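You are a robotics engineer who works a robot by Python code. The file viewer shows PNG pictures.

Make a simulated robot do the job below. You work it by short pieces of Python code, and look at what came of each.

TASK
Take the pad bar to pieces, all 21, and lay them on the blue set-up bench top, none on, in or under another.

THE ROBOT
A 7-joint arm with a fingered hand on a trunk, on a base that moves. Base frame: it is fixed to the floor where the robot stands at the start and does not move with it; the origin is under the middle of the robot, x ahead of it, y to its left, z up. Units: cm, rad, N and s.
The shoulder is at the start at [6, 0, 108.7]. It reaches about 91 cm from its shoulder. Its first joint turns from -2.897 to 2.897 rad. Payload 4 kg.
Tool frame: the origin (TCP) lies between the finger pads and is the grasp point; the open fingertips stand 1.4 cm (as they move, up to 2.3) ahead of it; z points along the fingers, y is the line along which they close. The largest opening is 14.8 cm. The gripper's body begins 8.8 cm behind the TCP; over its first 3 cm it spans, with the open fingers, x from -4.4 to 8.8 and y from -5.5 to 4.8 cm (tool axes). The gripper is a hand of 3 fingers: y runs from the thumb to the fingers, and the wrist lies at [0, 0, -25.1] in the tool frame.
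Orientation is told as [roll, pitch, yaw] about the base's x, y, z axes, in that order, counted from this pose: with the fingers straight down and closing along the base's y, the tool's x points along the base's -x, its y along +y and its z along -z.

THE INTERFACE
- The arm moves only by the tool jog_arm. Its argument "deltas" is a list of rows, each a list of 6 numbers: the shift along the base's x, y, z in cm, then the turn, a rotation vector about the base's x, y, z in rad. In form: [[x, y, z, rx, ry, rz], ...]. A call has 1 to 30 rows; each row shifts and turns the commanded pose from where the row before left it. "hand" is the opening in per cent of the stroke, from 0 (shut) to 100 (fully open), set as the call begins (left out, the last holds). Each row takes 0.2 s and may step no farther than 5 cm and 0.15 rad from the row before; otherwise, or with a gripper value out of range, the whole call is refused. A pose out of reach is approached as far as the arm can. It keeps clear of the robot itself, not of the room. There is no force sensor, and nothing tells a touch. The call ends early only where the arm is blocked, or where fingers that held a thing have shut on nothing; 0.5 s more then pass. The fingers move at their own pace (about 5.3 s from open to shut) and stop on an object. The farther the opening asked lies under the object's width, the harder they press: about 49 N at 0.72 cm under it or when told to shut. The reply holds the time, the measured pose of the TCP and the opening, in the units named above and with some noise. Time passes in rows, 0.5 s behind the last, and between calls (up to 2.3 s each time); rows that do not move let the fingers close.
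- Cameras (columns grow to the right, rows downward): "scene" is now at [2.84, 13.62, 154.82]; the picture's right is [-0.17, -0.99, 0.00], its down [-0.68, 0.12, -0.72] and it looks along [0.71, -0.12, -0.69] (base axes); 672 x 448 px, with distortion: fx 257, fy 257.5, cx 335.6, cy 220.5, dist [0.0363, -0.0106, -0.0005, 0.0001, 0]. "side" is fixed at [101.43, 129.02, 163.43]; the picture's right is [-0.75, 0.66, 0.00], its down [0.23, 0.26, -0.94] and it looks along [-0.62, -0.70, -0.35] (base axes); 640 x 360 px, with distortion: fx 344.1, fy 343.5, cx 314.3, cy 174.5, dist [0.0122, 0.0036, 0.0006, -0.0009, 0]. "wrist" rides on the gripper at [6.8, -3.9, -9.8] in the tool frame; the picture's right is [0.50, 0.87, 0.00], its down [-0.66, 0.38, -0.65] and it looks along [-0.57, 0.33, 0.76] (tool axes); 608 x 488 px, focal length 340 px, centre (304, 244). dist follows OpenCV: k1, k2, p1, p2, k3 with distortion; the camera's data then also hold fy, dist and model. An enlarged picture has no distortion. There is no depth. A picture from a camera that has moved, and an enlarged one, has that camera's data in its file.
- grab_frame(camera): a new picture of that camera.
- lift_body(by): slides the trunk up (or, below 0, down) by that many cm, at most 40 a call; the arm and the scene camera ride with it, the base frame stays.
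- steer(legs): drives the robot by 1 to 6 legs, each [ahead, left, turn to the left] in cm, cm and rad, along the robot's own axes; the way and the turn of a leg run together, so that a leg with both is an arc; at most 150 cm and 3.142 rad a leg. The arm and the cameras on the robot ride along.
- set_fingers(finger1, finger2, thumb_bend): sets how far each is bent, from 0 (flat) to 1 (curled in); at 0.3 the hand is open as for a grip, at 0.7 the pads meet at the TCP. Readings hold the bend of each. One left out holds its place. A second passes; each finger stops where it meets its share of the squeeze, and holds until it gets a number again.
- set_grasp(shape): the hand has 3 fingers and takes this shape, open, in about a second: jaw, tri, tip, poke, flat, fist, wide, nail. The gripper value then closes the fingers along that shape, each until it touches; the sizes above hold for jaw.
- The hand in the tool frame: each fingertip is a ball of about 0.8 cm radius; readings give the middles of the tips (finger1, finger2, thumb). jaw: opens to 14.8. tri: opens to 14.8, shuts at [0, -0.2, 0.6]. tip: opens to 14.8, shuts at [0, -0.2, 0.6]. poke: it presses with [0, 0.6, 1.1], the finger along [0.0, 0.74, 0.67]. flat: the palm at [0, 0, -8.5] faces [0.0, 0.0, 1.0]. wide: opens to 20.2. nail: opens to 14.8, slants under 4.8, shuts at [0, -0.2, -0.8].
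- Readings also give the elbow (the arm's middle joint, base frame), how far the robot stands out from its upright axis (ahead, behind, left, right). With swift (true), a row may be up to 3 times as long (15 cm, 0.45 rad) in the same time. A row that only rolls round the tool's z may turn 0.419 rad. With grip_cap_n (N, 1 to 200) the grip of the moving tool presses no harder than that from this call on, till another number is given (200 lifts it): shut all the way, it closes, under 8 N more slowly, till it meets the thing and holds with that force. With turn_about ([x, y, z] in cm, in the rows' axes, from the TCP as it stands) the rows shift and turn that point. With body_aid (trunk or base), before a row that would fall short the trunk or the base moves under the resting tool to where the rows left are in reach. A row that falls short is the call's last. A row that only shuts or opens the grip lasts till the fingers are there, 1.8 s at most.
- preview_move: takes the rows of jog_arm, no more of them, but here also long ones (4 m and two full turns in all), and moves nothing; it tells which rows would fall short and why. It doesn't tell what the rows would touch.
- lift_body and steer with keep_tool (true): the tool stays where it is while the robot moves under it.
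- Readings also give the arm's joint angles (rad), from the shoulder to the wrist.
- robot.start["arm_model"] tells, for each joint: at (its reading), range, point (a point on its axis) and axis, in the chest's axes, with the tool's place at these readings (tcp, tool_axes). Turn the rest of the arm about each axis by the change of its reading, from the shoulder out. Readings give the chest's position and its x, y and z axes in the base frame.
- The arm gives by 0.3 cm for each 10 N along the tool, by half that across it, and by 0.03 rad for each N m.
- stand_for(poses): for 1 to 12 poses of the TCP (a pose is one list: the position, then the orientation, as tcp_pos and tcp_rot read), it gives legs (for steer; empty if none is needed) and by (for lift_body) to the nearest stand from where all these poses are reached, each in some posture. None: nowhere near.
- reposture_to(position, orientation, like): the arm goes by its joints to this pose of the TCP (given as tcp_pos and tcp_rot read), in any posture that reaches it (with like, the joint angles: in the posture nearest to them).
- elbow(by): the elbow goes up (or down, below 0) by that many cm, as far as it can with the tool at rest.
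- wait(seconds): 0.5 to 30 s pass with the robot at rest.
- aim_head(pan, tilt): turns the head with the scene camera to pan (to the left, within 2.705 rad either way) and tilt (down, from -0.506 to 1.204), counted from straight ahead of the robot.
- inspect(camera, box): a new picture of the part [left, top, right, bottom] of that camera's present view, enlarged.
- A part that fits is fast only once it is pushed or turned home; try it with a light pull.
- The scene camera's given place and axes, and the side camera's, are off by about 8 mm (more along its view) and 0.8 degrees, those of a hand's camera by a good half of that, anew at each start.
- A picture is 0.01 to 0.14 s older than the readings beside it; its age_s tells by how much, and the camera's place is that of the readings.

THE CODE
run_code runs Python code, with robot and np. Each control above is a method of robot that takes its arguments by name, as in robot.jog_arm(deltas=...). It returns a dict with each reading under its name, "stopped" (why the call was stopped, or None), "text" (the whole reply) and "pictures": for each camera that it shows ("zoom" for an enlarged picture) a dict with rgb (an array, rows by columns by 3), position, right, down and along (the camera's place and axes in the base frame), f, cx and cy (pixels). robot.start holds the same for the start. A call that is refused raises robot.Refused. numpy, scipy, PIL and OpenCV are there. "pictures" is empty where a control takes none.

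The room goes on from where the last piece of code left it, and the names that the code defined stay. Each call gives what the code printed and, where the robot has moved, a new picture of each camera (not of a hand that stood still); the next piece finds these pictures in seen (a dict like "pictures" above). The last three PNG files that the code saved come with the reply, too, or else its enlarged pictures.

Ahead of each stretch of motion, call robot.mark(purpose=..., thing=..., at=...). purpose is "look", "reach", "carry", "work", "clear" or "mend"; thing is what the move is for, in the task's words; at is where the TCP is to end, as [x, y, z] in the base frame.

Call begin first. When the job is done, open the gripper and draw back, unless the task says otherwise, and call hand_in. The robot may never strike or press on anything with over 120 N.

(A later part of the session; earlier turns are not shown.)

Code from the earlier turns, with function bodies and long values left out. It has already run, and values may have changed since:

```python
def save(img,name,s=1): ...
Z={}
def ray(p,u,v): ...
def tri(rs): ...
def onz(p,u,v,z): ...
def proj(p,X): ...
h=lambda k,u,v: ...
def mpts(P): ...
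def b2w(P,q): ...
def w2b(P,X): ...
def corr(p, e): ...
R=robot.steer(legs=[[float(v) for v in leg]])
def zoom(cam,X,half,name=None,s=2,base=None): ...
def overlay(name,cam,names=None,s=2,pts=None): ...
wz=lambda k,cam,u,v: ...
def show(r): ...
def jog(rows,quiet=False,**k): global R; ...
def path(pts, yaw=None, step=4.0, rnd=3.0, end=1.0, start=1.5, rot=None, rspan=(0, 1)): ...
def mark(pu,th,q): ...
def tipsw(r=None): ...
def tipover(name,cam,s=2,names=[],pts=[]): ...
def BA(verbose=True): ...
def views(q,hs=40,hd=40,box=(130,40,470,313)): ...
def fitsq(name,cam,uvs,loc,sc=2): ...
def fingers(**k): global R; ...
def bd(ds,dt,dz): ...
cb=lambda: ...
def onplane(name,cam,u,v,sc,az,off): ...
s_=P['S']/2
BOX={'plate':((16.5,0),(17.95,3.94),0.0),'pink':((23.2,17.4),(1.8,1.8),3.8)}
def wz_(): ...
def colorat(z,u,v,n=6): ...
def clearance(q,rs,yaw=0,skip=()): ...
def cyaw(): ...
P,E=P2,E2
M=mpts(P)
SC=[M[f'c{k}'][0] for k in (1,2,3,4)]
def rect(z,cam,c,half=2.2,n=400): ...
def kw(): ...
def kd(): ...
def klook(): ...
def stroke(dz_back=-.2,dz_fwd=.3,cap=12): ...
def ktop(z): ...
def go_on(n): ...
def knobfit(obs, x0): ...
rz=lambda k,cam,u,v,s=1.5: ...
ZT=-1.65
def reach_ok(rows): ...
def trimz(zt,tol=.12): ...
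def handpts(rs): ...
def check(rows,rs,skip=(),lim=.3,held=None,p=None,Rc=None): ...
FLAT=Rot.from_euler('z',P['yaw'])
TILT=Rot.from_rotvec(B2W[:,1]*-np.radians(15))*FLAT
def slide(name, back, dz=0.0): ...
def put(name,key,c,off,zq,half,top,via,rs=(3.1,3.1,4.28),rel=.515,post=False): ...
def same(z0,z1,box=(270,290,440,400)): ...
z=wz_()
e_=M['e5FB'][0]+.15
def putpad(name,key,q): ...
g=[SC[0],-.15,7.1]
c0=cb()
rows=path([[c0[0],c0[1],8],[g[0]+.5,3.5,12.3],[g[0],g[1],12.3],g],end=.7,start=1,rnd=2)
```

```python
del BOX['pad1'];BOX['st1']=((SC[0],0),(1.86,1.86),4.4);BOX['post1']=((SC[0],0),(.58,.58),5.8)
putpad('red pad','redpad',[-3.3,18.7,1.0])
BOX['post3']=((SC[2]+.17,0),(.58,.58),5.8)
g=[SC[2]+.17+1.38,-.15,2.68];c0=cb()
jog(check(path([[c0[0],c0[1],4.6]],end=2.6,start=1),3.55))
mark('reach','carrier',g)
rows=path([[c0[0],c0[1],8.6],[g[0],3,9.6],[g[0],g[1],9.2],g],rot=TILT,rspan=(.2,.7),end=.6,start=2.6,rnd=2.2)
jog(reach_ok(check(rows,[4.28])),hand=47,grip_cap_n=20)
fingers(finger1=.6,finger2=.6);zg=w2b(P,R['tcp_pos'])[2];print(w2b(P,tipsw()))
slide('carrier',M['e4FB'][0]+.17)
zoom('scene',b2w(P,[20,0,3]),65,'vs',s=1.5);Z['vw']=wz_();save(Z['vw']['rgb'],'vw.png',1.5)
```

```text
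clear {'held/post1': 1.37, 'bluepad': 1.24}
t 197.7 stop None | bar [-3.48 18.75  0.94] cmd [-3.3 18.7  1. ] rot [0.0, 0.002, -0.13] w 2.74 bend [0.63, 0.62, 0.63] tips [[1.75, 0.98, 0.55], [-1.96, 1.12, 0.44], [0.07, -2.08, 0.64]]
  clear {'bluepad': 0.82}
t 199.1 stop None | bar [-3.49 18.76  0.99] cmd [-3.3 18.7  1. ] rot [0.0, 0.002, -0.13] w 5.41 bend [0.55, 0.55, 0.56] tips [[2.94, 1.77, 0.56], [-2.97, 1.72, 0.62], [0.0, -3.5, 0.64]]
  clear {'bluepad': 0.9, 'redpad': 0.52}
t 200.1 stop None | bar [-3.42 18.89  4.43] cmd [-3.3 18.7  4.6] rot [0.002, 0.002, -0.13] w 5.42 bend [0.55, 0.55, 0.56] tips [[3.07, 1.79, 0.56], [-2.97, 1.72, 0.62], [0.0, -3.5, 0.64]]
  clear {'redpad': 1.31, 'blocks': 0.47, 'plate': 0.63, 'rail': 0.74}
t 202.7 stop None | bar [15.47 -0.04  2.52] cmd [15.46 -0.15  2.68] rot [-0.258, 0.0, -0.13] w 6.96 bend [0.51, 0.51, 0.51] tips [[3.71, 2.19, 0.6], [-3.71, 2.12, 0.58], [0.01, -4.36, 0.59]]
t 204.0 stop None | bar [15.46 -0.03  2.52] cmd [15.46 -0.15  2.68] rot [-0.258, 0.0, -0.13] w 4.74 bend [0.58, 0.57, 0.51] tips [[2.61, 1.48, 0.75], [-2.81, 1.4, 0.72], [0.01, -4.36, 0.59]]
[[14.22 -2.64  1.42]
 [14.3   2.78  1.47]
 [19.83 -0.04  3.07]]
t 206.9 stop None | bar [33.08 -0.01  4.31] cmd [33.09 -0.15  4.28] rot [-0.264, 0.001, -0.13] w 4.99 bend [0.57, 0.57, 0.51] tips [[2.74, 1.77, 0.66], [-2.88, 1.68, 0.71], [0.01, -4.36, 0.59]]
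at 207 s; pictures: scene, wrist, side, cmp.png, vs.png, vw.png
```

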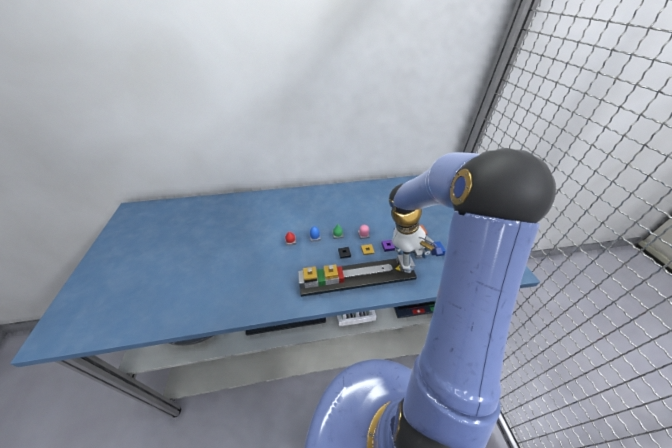

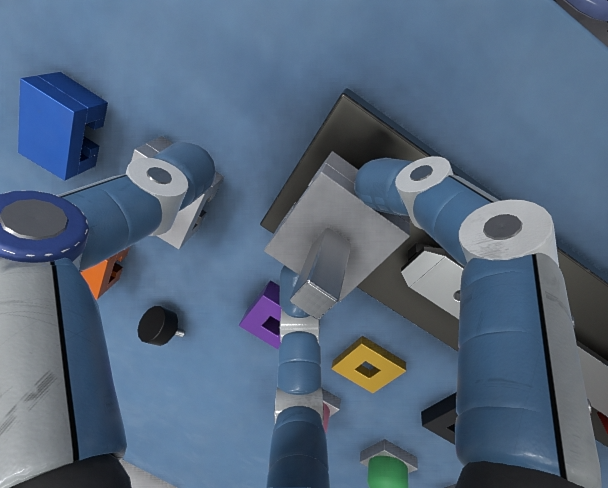

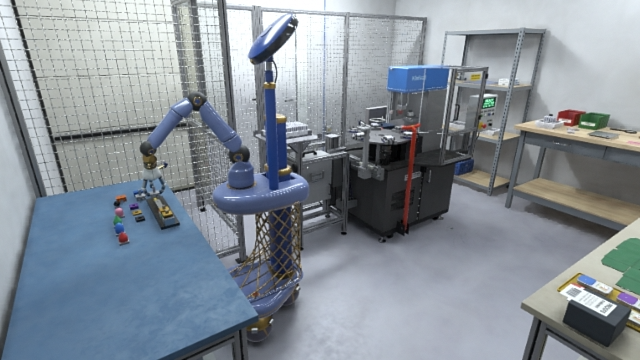

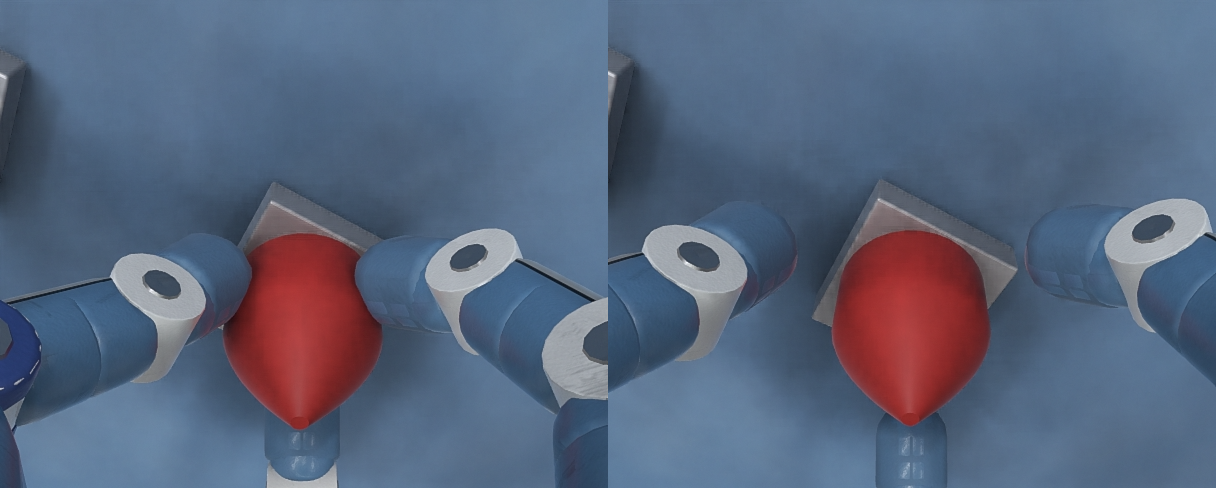

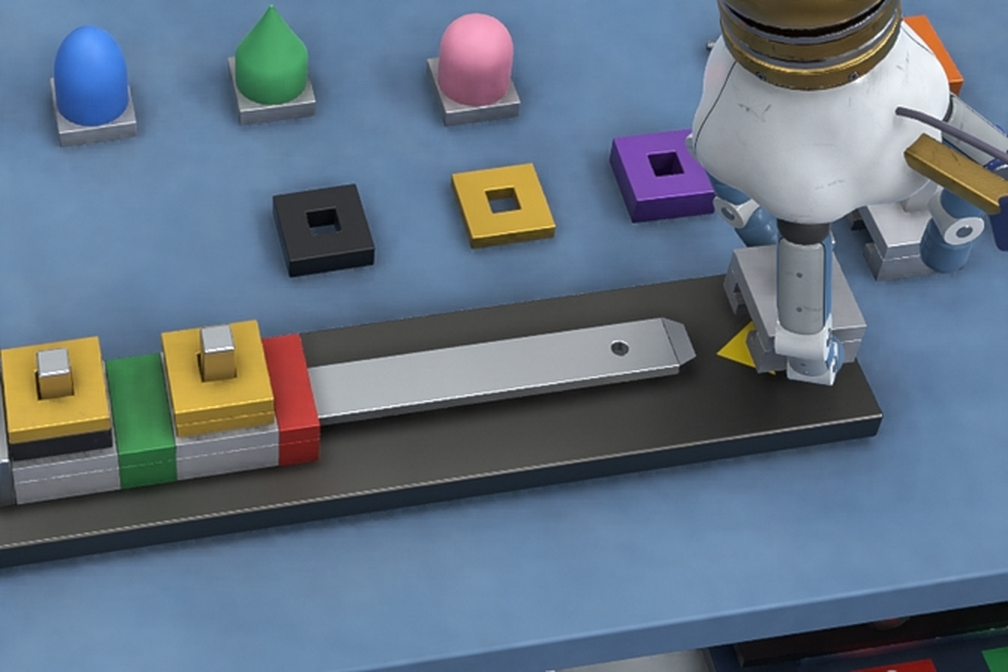

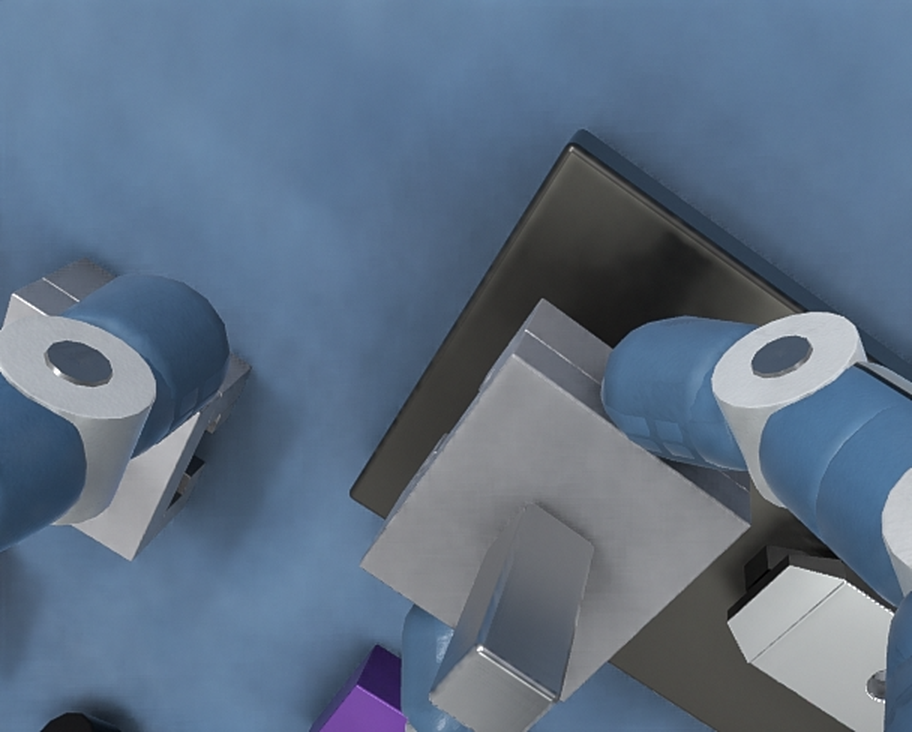

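```python
del BOX['post3'];e_=M['e4FB'][0];BOX['blocks']=((e_/2,0),(e_/2,2.17),2.4)
put('carrier','c3',(53,5.8),1.38,.98,(2.0,2.17),2.4,lambda q:[[40,-1,6.3],[49,0,6.5],[q[0],q[1],5.2]],post=True)
def shim(name,c,zb,via,tol=.13):
    g=[c+1.2,-.17,zb+1.08]
    mark('reach',name,g)
    rows=path(via(g)+[g],end=.6,start=1,rnd=2.2,step=4.6)
    jog(reach_ok(check(rows,[4.28])),grip_cap_n=12)
    trimz(zb+1.01,tol)
    fingers(finger1=.615,finger2=.615);print(w2b(P,tipsw()))
    mark('work',name,[g[0],g[1],8.5])
    jog([bd(-.06,0,.4),bd(0,0,.6)])
    zoom('side',b2w(P,[c,0,5]),25,'vd',s=1.5);Z['vw']=wz_();save(Z['vw']['rgb'],'vw.png',1.5)
c0=cb()
shim('yellow shim',SC[1],3.72,lambda g:[[c0[0],c0[1],7.7],[g[0]+3,g[1],8.4],[g[0],g[1],6.8]])
```

```text
clear {}
  clear {}
t 209.0 stop None | bar [54.35  5.82  1.08] cmd [54.38  5.7   0.98] rot [-0.264, 0.003, -0.13] w 4.99 bend [0.57, 0.57, 0.51] tips [[2.74, 1.77, 0.66], [-2.88, 1.68, 0.71], [0.01, -4.36, 0.59]]
t 209.8 stop None | bar [54.31  5.83  0.84] cmd [54.38  5.7   0.98] rot [-0.264, 0.001, -0.13] w 6.0 bend [0.51, 0.5, 0.51] tips [[3.77, 2.22, 0.61], [-3.81, 2.2, 0.55], [0.01, -4.36, 0.59]]
  clear {'c3': 0.52, 'st2': 0.76, 'blocks': 0.94}
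t 213.3 stop None | bar [ 9.39 -0.05  4.89] cmd [ 9.47 -0.17  4.8 ] rot [-0.264, 0.001, -0.13] w 6.01 bend [0.51, 0.51, 0.51] tips [[3.77, 2.22, 0.61], [-3.81, 2.2, 0.55], [0.01, -4.36, 0.59]]
t 213.8 stop None | bar [ 9.39 -0.02  4.66] cmd [ 9.47 -0.17  4.68] rot [-0.264, 0.001, -0.13] w 6.01 bend [0.51, 0.51, 0.51] tips [[3.77, 2.22, 0.61], [-3.81, 2.2, 0.55], [0.01, -4.36, 0.59]]
t 215.0 stop None | bar [ 9.38 -0.03  4.75] cmd [ 9.47 -0.17  4.68] rot [-0.264, 0.001, -0.13] w 4.64 bend [0.59, 0.59, 0.51] tips [[2.51, 1.31, 0.64], [-2.48, 1.36, 0.68], [0.01, -4.36, 0.59]]
[[ 8.29 -2.54  3.8 ]
 [ 8.25  2.45  3.74]
 [13.75 -0.05  5.32]]
t 215.8 stop None | bar [ 9.36 -0.04  5.56] cmd [ 9.41 -0.17  5.68] rot [-0.264, 0.001, -0.13] w 4.7 bend [0.59, 0.59, 0.51] tips [[2.48, 1.43, 0.65], [-2.54, 1.39, 0.75], [0.01, -4.36, 0.59]]
at 216 s; pictures: scene, wrist, side, cmp.png, vd.png, vw.png
```

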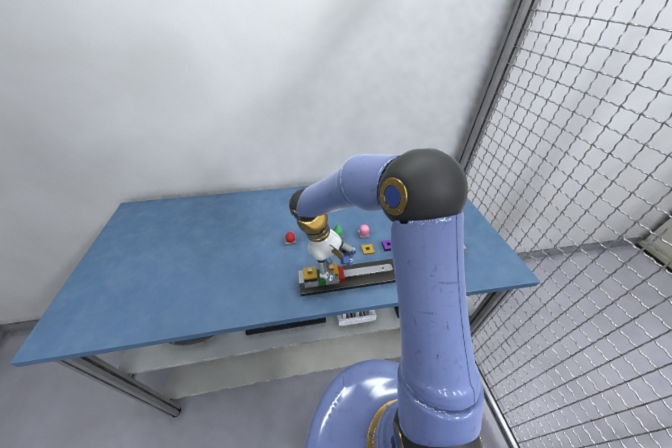

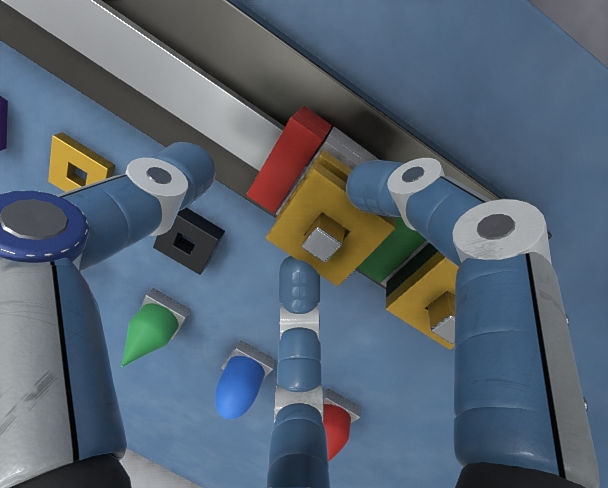

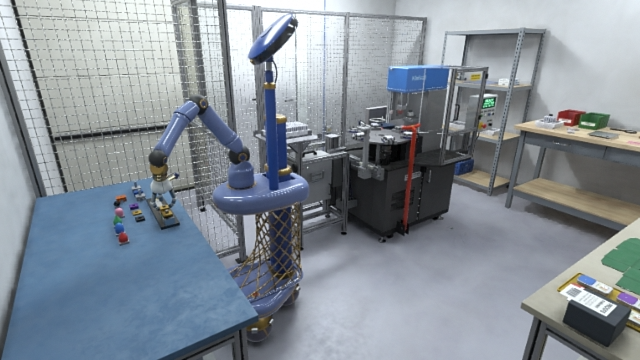

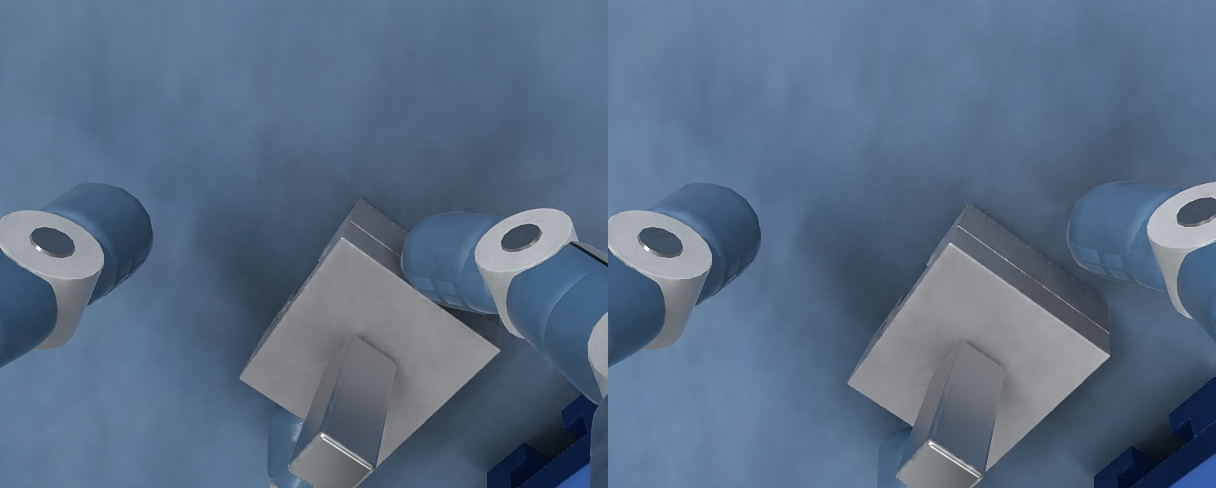

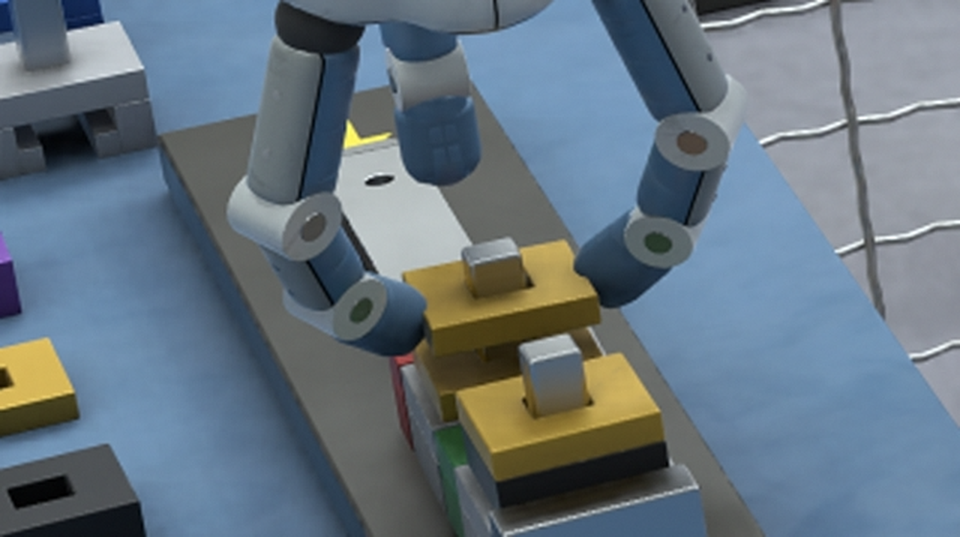

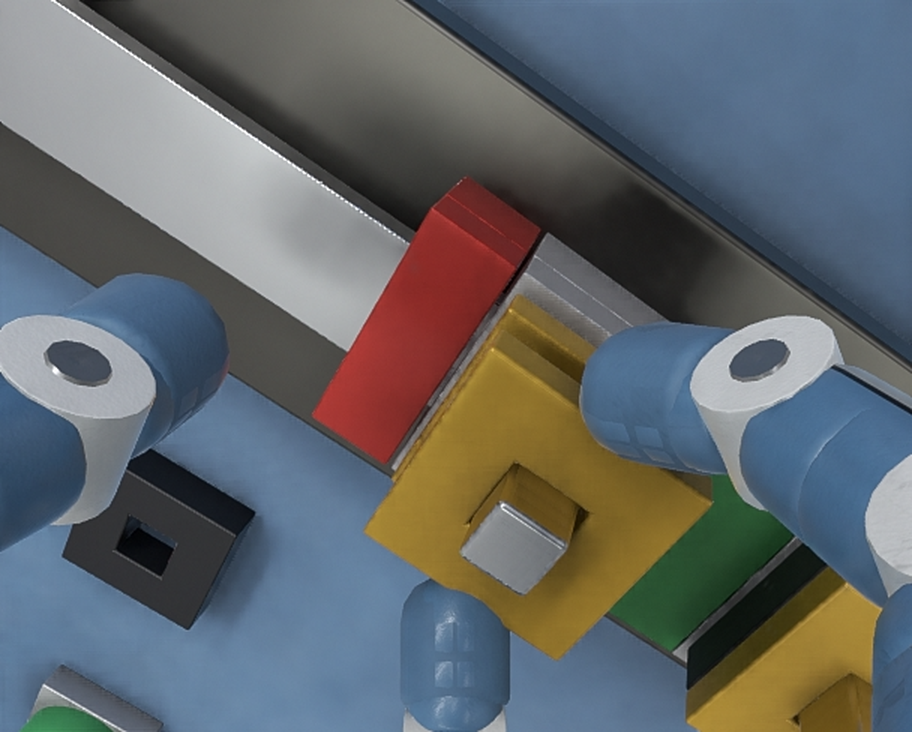

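```python
def shim(name,c,zb,via,tol=.15):
    g=[c+1.2,-.17,zb+1.05]
    mark('reach',name,g)
    rows=path(via(g)+[g],end=.6,start=1,rnd=2.2,step=4.6)
    jog(reach_ok(check(rows,[4.28])),grip_cap_n=12,hand=47)
    assert min(abs(t[0]) for t in R['fingertips'][:2])>3.3
    trimz(zb+1.01,tol)
    fingers(finger1=.615,finger2=.615);print(w2b(P,tipsw()))
    mark('work',name,[g[0],g[1],8.5])
    jog([bd(-.06,0,.4),bd(0,0,.6)])
    zoom('side',b2w(P,[c,0,5]),25,'vd',s=1.5);Z['vw']=wz_();save(Z['vw']['rgb'],'vw.png',1.5)
def offpost(zt=8.4):
    c0=cb();jog(path([[c0[0]+.04,c0[1],zt]],start=.8,end=1.2,step=1.3))
    z=wz_();print('same',same(Z['vw'],z));assert same(Z['vw'],z)<30
offpost();BOX['st2']=((SC[1],0),(1.86,1.86),3.2)
put('yellow shim','y2a',(5.8,10.0),1.15,.27,(1.86,1.86),.8,lambda q:[[q[0],q[1],8.7]],rs=(2.85,2.85,4.28),rel=.55)
c0=cb()
shim('yellow shim',SC[1]+.1,2.97,lambda g:[[c0[0],c0[1],5],[g[0],5,9],[g[0],g[1],9]],tol=.12)
```

```text
t 216.8 stop None | bar [9.32 0.02 8.32] cmd [ 9.45 -0.17  8.4 ] rot [-0.264, 0.001, -0.13] w 4.74 bend [0.59, 0.59, 0.51] tips [[2.51, 1.5, 0.71], [-2.54, 1.39, 0.75], [0.01, -4.36, 0.59]]
same 4.666666666666667
  clear {'plate': 1.05, 'k3': 1.03}
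  clear {'post2': 0.79, 'held/post2': 0.7, 'k3': 1.03, 'plate': 1.35}
t 218.6 stop None | bar [ 6.82 10.09  0.27] cmd [6.95 9.9  0.27] rot [-0.263, 0.001, -0.13] w 4.34 bend [0.64, 0.66, 0.51] tips [[1.39, 1.39, 0.46], [-1.27, 1.24, 0.36], [0.01, -4.36, 0.59]]
t 219.9 stop None | bar [ 6.79 10.08  0.31] cmd [6.95 9.9  0.27] rot [-0.263, 0.0, -0.13] w 5.26 bend [0.55, 0.6, 0.51] tips [[3.11, 1.86, 0.59], [-2.41, 1.88, 0.06], [0.01, -4.36, 0.59]]
  clear {'plate': 0.95, 'k3': 1.32, 'y2a': 0.87, 'post2': 0.61, 'st2': 0.76, 'blocks': 0.53}
t 221.8 stop None | bar [9.32 0.05 3.92] cmd [ 9.57 -0.17  4.02] rot [-0.264, 0.001, -0.13] w 6.95 bend [0.51, 0.51, 0.51] tips [[3.66, 2.13, 0.62], [-3.7, 2.1, 0.54], [0.01, -4.36, 0.59]]
t 223.1 stop None | bar [9.32 0.03 3.89] cmd [ 9.57 -0.17  4.02] rot [-0.264, 0.001, -0.13] w 4.69 bend [0.59, 0.59, 0.51] tips [[2.51, 1.26, 0.66], [-2.55, 1.31, 0.68], [0.01, -4.36, 0.59]]
[[ 8.27 -2.48  2.93]
 [ 8.23  2.58  2.89]
 [13.68  0.01  4.46]]
t 224.1 stop None | bar [9.5  0.01 4.9 ] cmd [ 9.51 -0.17  5.02] rot [-0.264, 0.001, -0.13] w 4.78 bend [0.58, 0.59, 0.51] tips [[2.47, 1.41, 0.74], [-2.46, 1.34, 0.67], [0.01, -4.36, 0.59]]
at 224 s; pictures: scene, wrist, side, cmp.png, vd.png, vw.png
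```

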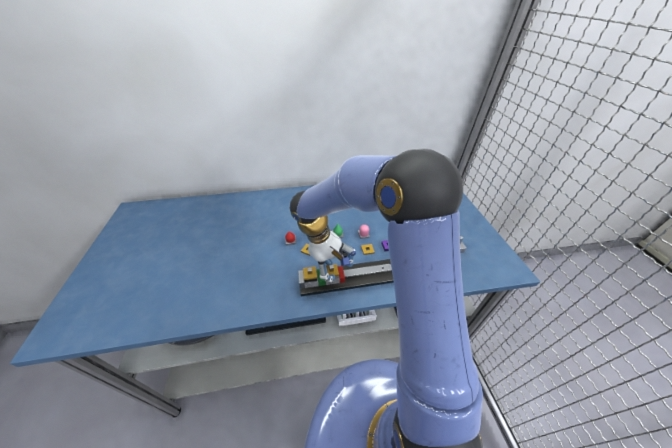

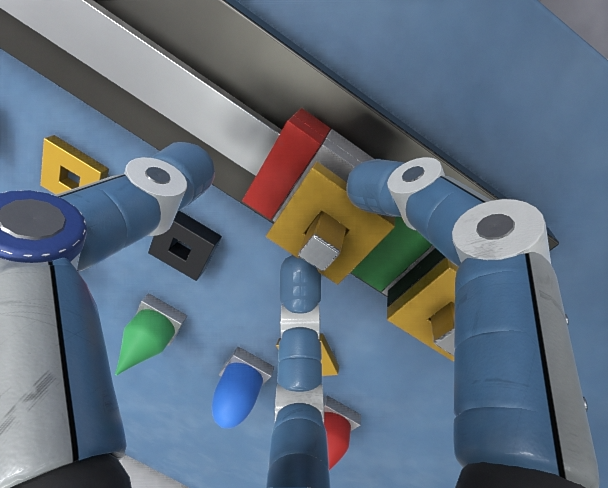

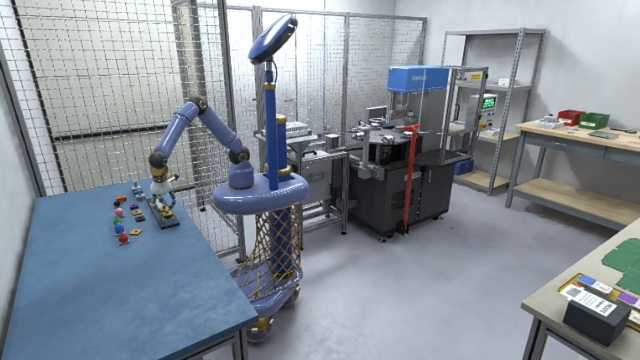

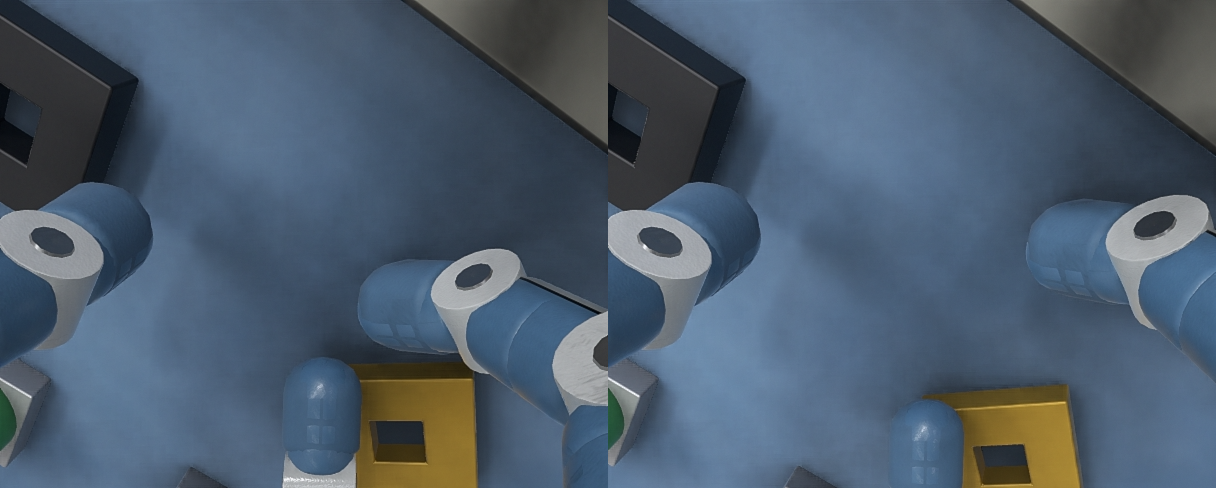

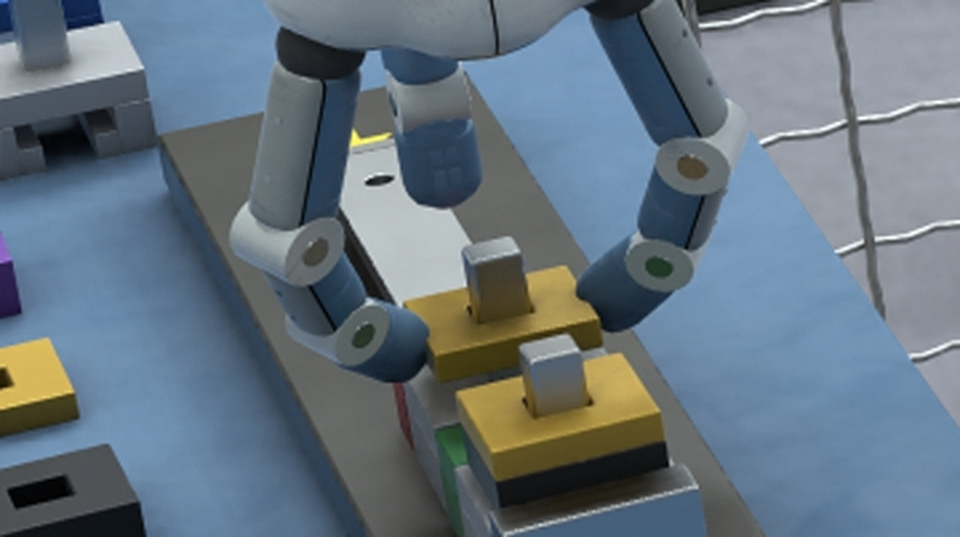

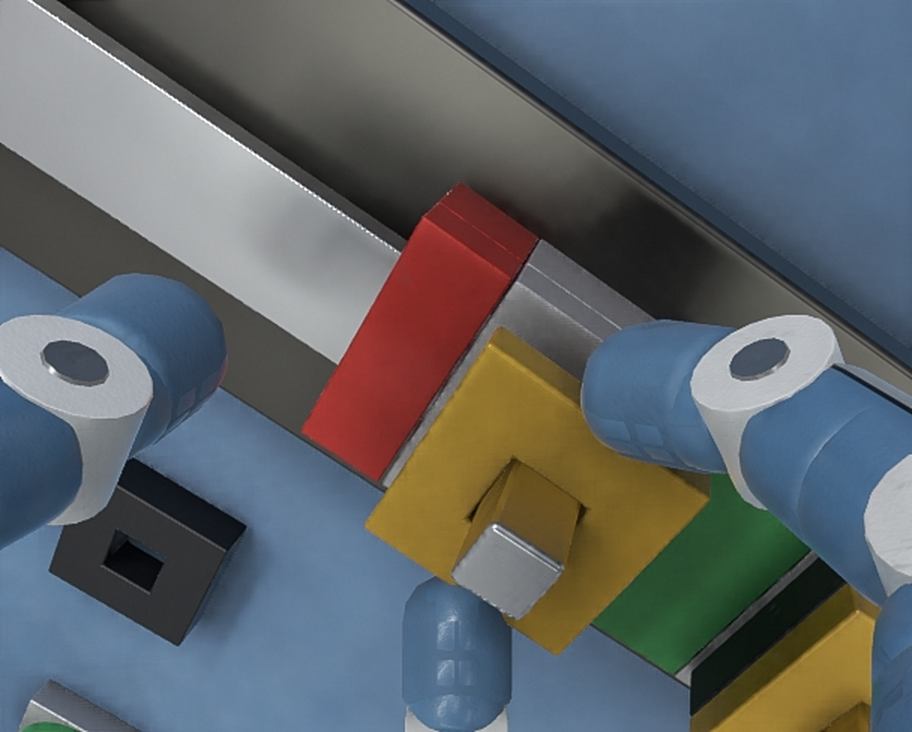

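```python
zoom('side',b2w(P,[5,10,0]),30,'a',s=2);zoom('scene',b2w(P,[4,10,0]),35,'b',s=1.5)
z2=wz_();save(np.hstack([Z['vw']['rgb'],z2['rgb']]),'cmp.png')
print(fitsq('vw','wrist',[(494,346),(709,497),(556,655),(365,526),(499,326)],[(s_,-s_,.8),(-s_,-s_,.8),(-s_,s_,.8),(s_,s_,.8),(s_,-s_,0)],sc=1.5),w2b(P,tipsw()))
```

```text
(array([ 8.37, -0.04,  3.28, -0.02]), np.float64(1.812792731207516)) [[ 8.33 -2.46  3.83]
 [ 8.38  2.47  3.91]
 [13.86 -0.    5.47]]
at 224 s; pictures: a.png, b.png, cmp.png
```

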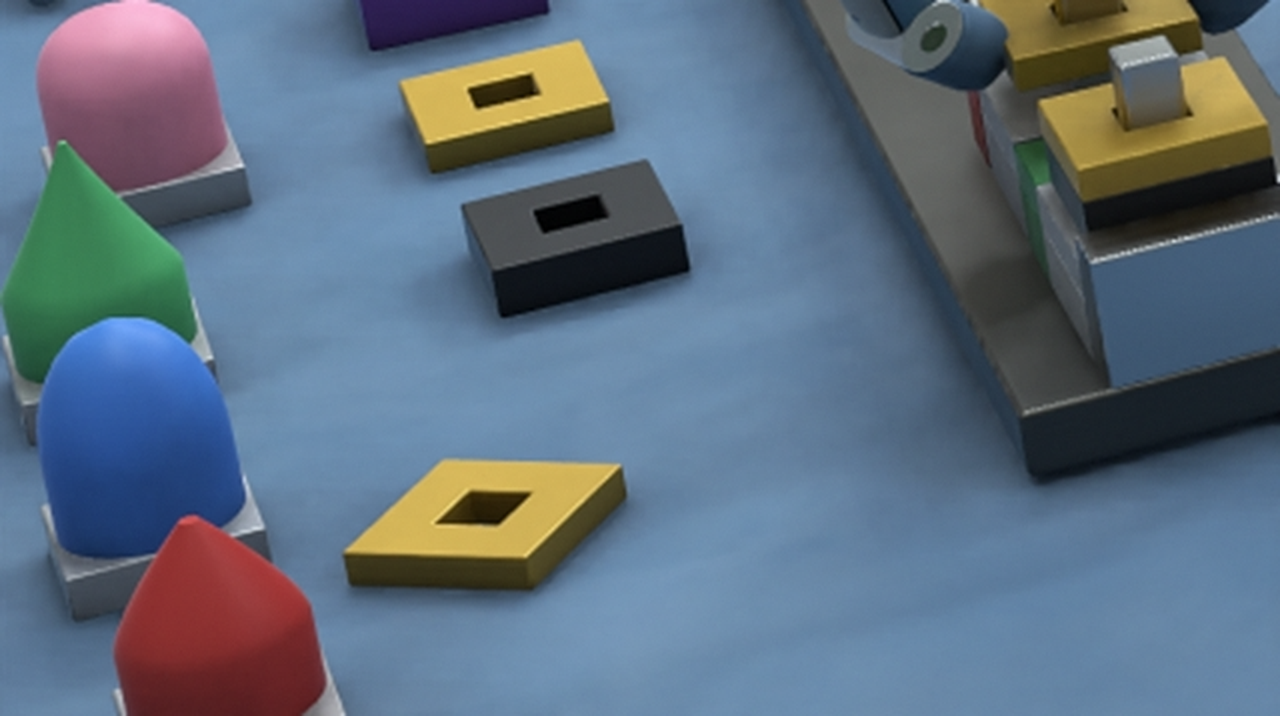

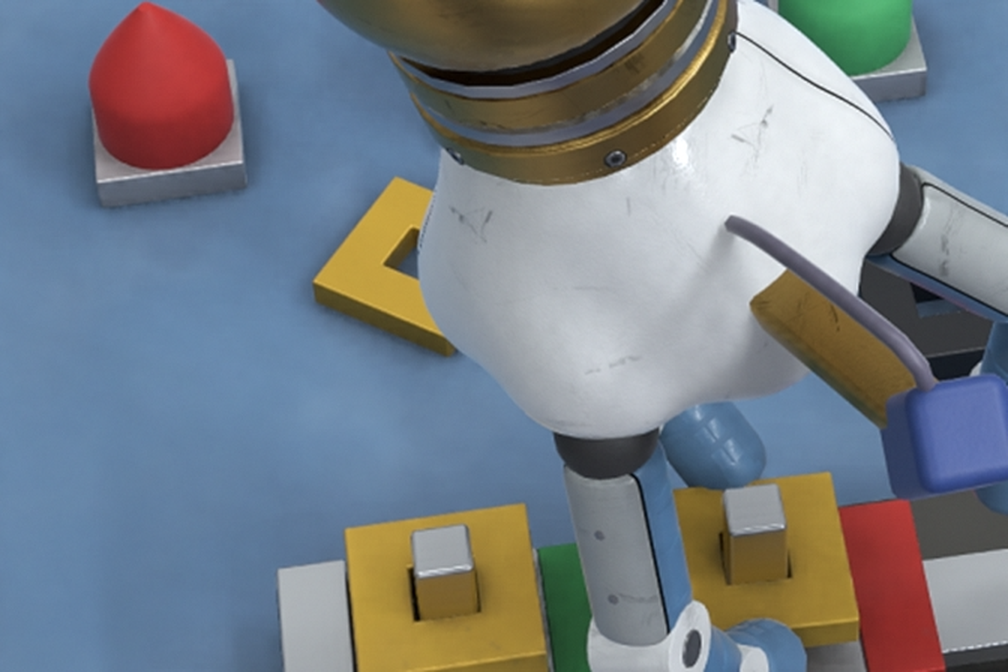

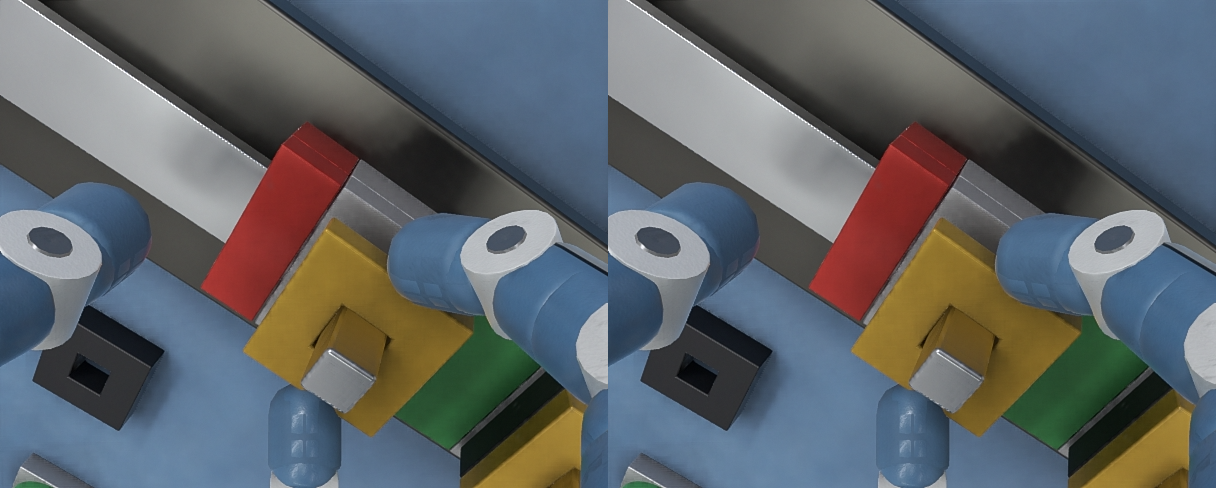

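```python
pa=corr(Z['a'],E['side']);C=np.array([w2b(P,onz(pa,u/2,v/2,P['z0']+ZT+.8)) for u,v in [(441,460),(622,464),(527,557),(344,553)]]);print(C)
BOX['y2a']=(tuple(C.mean(0)[:2]),(2.55,2.55),ZT+.8)
c0=cb();jog(path([[c0[0]+.02,c0[1],8.2]],start=.8,end=1.0,step=1.1),grip_cap_n=10)
z3=wz_();Z['z3']=z3
save(np.hstack([Z['vw']['rgb'][170:470,200:520],z3['rgb'][170:470,200:520]]),'cmp.png',2)
zoom('side',b2w(P,[8.4,0,7]),22,'vd',s=2)
```

```text
[[ 4.8  14.03 -0.85]
 [ 2.56 10.98 -0.85]
 [-0.45 13.2  -0.85]
 [ 1.76 16.22 -0.85]]
t 225.1 stop None | bar [ 9.45 -0.03  8.14] cmd [ 9.53 -0.17  8.2 ] rot [-0.264, 0.001, -0.13] w 4.78 bend [0.58, 0.59, 0.51] tips [[2.48, 1.52, 0.74], [-2.38, 1.41, 0.69], [0.01, -4.36, 0.59]]
at 225 s; pictures: scene, wrist, side, cmp.png, vd.png
```

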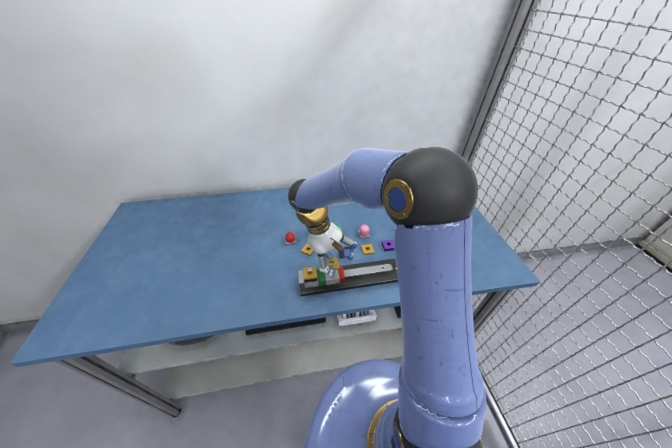

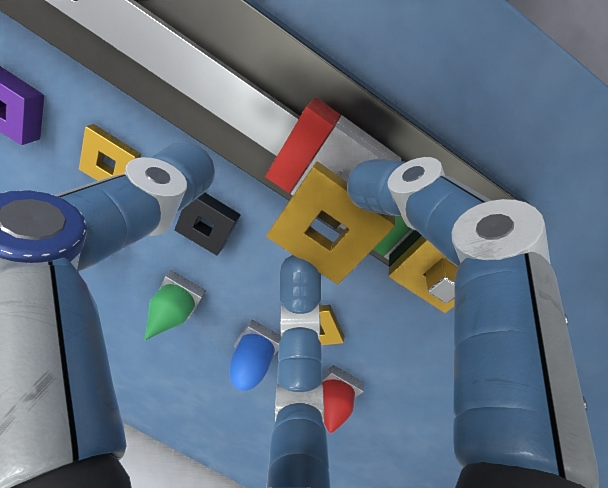

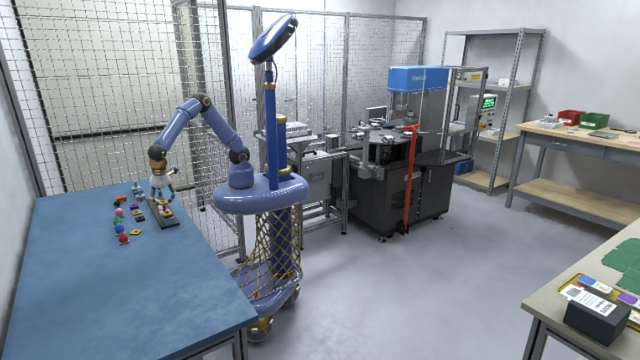

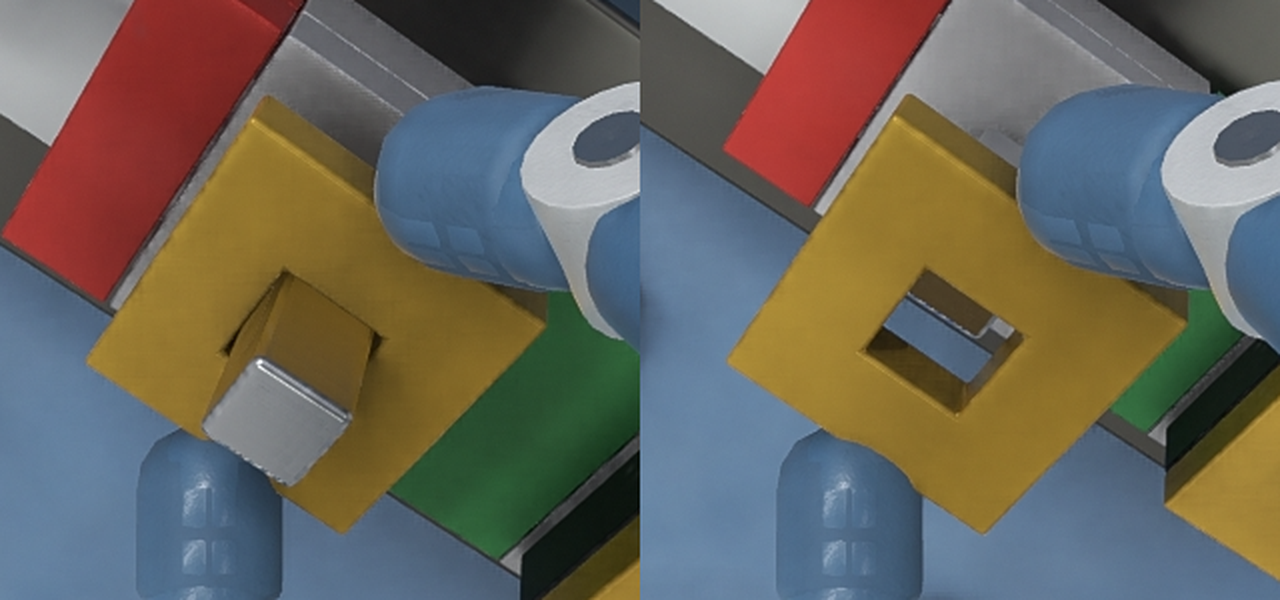

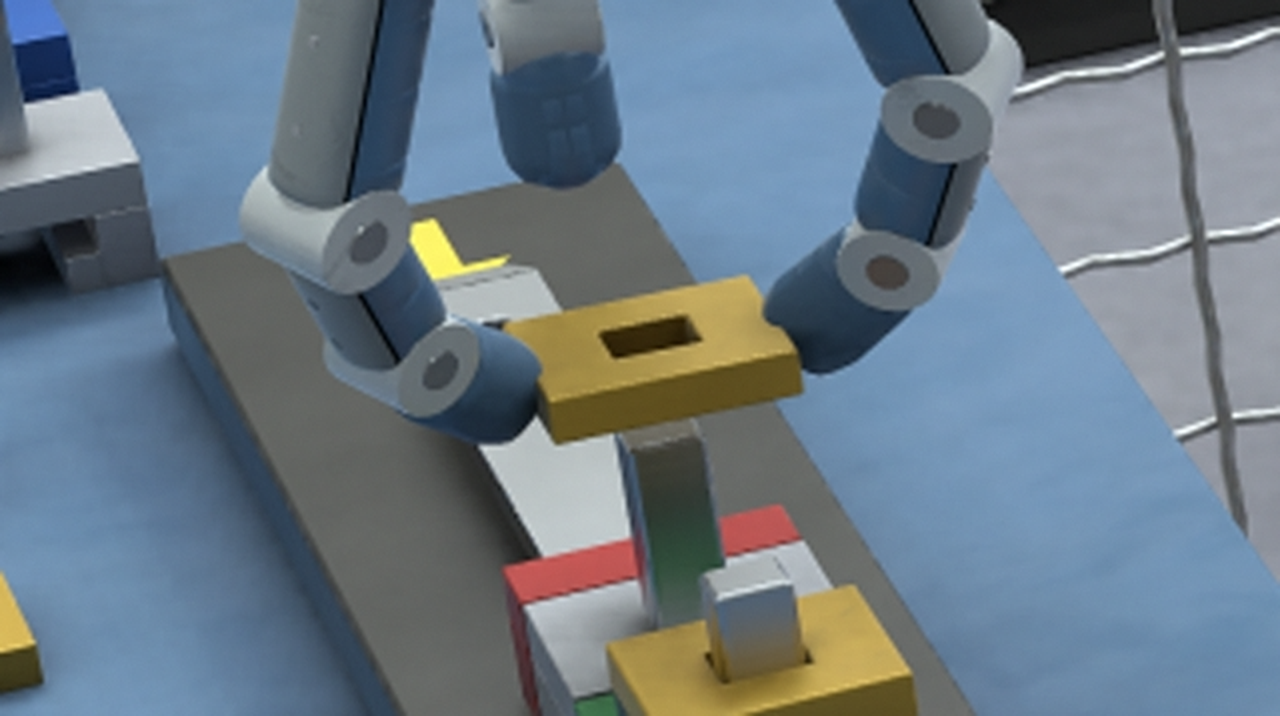

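```python
def putshim(name,key,c,th,via,zq=.27):
    q=[c[0]+1.15,c[1]-.1,zq]
    mark('carry',name,q)
    rows=path(via(q)+[q],start=.5,end=.35,rnd=4,step=1.7)
    check([[0]*6],(3.6,3.6,4.28),p=b2w(P,q))
    jog(reach_ok(check(rows,[(2.85,2.85,4.28)],held=(-1.15,1.86,1.86,zq-ZT))))
    Z['pre']=wz_();save(Z['pre']['rgb'],'cmp.png')
    assert R['fingertips'][0][0]-R['fingertips'][1][0]>4.4,'lost'
    mark('clear',name,[q[0],q[1],q[2]+5])
    fingers(finger1=.55,finger2=.55);Z['post']=wz_()
    BOX[key]=(tuple(c),(1.86,1.86),ZT+th)
    save(np.hstack([Z['pre']['rgb'],Z['post']['rgb']]),'cmp.png')
del BOX['st2'];BOX['post2']=((SC[1]+.12,0),(.58,.58),5.8)
putshim('yellow shim','y2b',(8.4,9.6),.8,lambda q:[[q[0],5,8.6],[q[0],q[1],6]])
zoom('scene',b2w(P,[7,0,3]),32,'vs',s=2)
```

```text
clear {'plate': 0.69, 'k3': 0.33}
  clear {'post2': 0.68, 'held/post2': 0.5, 'plate': 0.97, 'k3': 0.33}
t 227.5 stop None | bar [9.45 9.7  0.16] cmd [9.55 9.5  0.27] rot [-0.264, 0.003, -0.13] w 4.77 bend [0.58, 0.59, 0.51] tips [[2.55, 1.39, 0.66], [-2.38, 1.41, 0.69], [0.01, -4.36, 0.59]]
t 228.8 stop None | bar [9.49 9.69 0.31] cmd [9.55 9.5  0.27] rot [-0.263, 0.001, -0.13] w 5.35 bend [0.55, 0.56, 0.51] tips [[3.09, 1.85, 0.73], [-2.87, 1.69, 0.79], [0.01, -4.36, 0.59]]
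at 229 s; pictures: scene, wrist, side, cmp.png, vs.png
```

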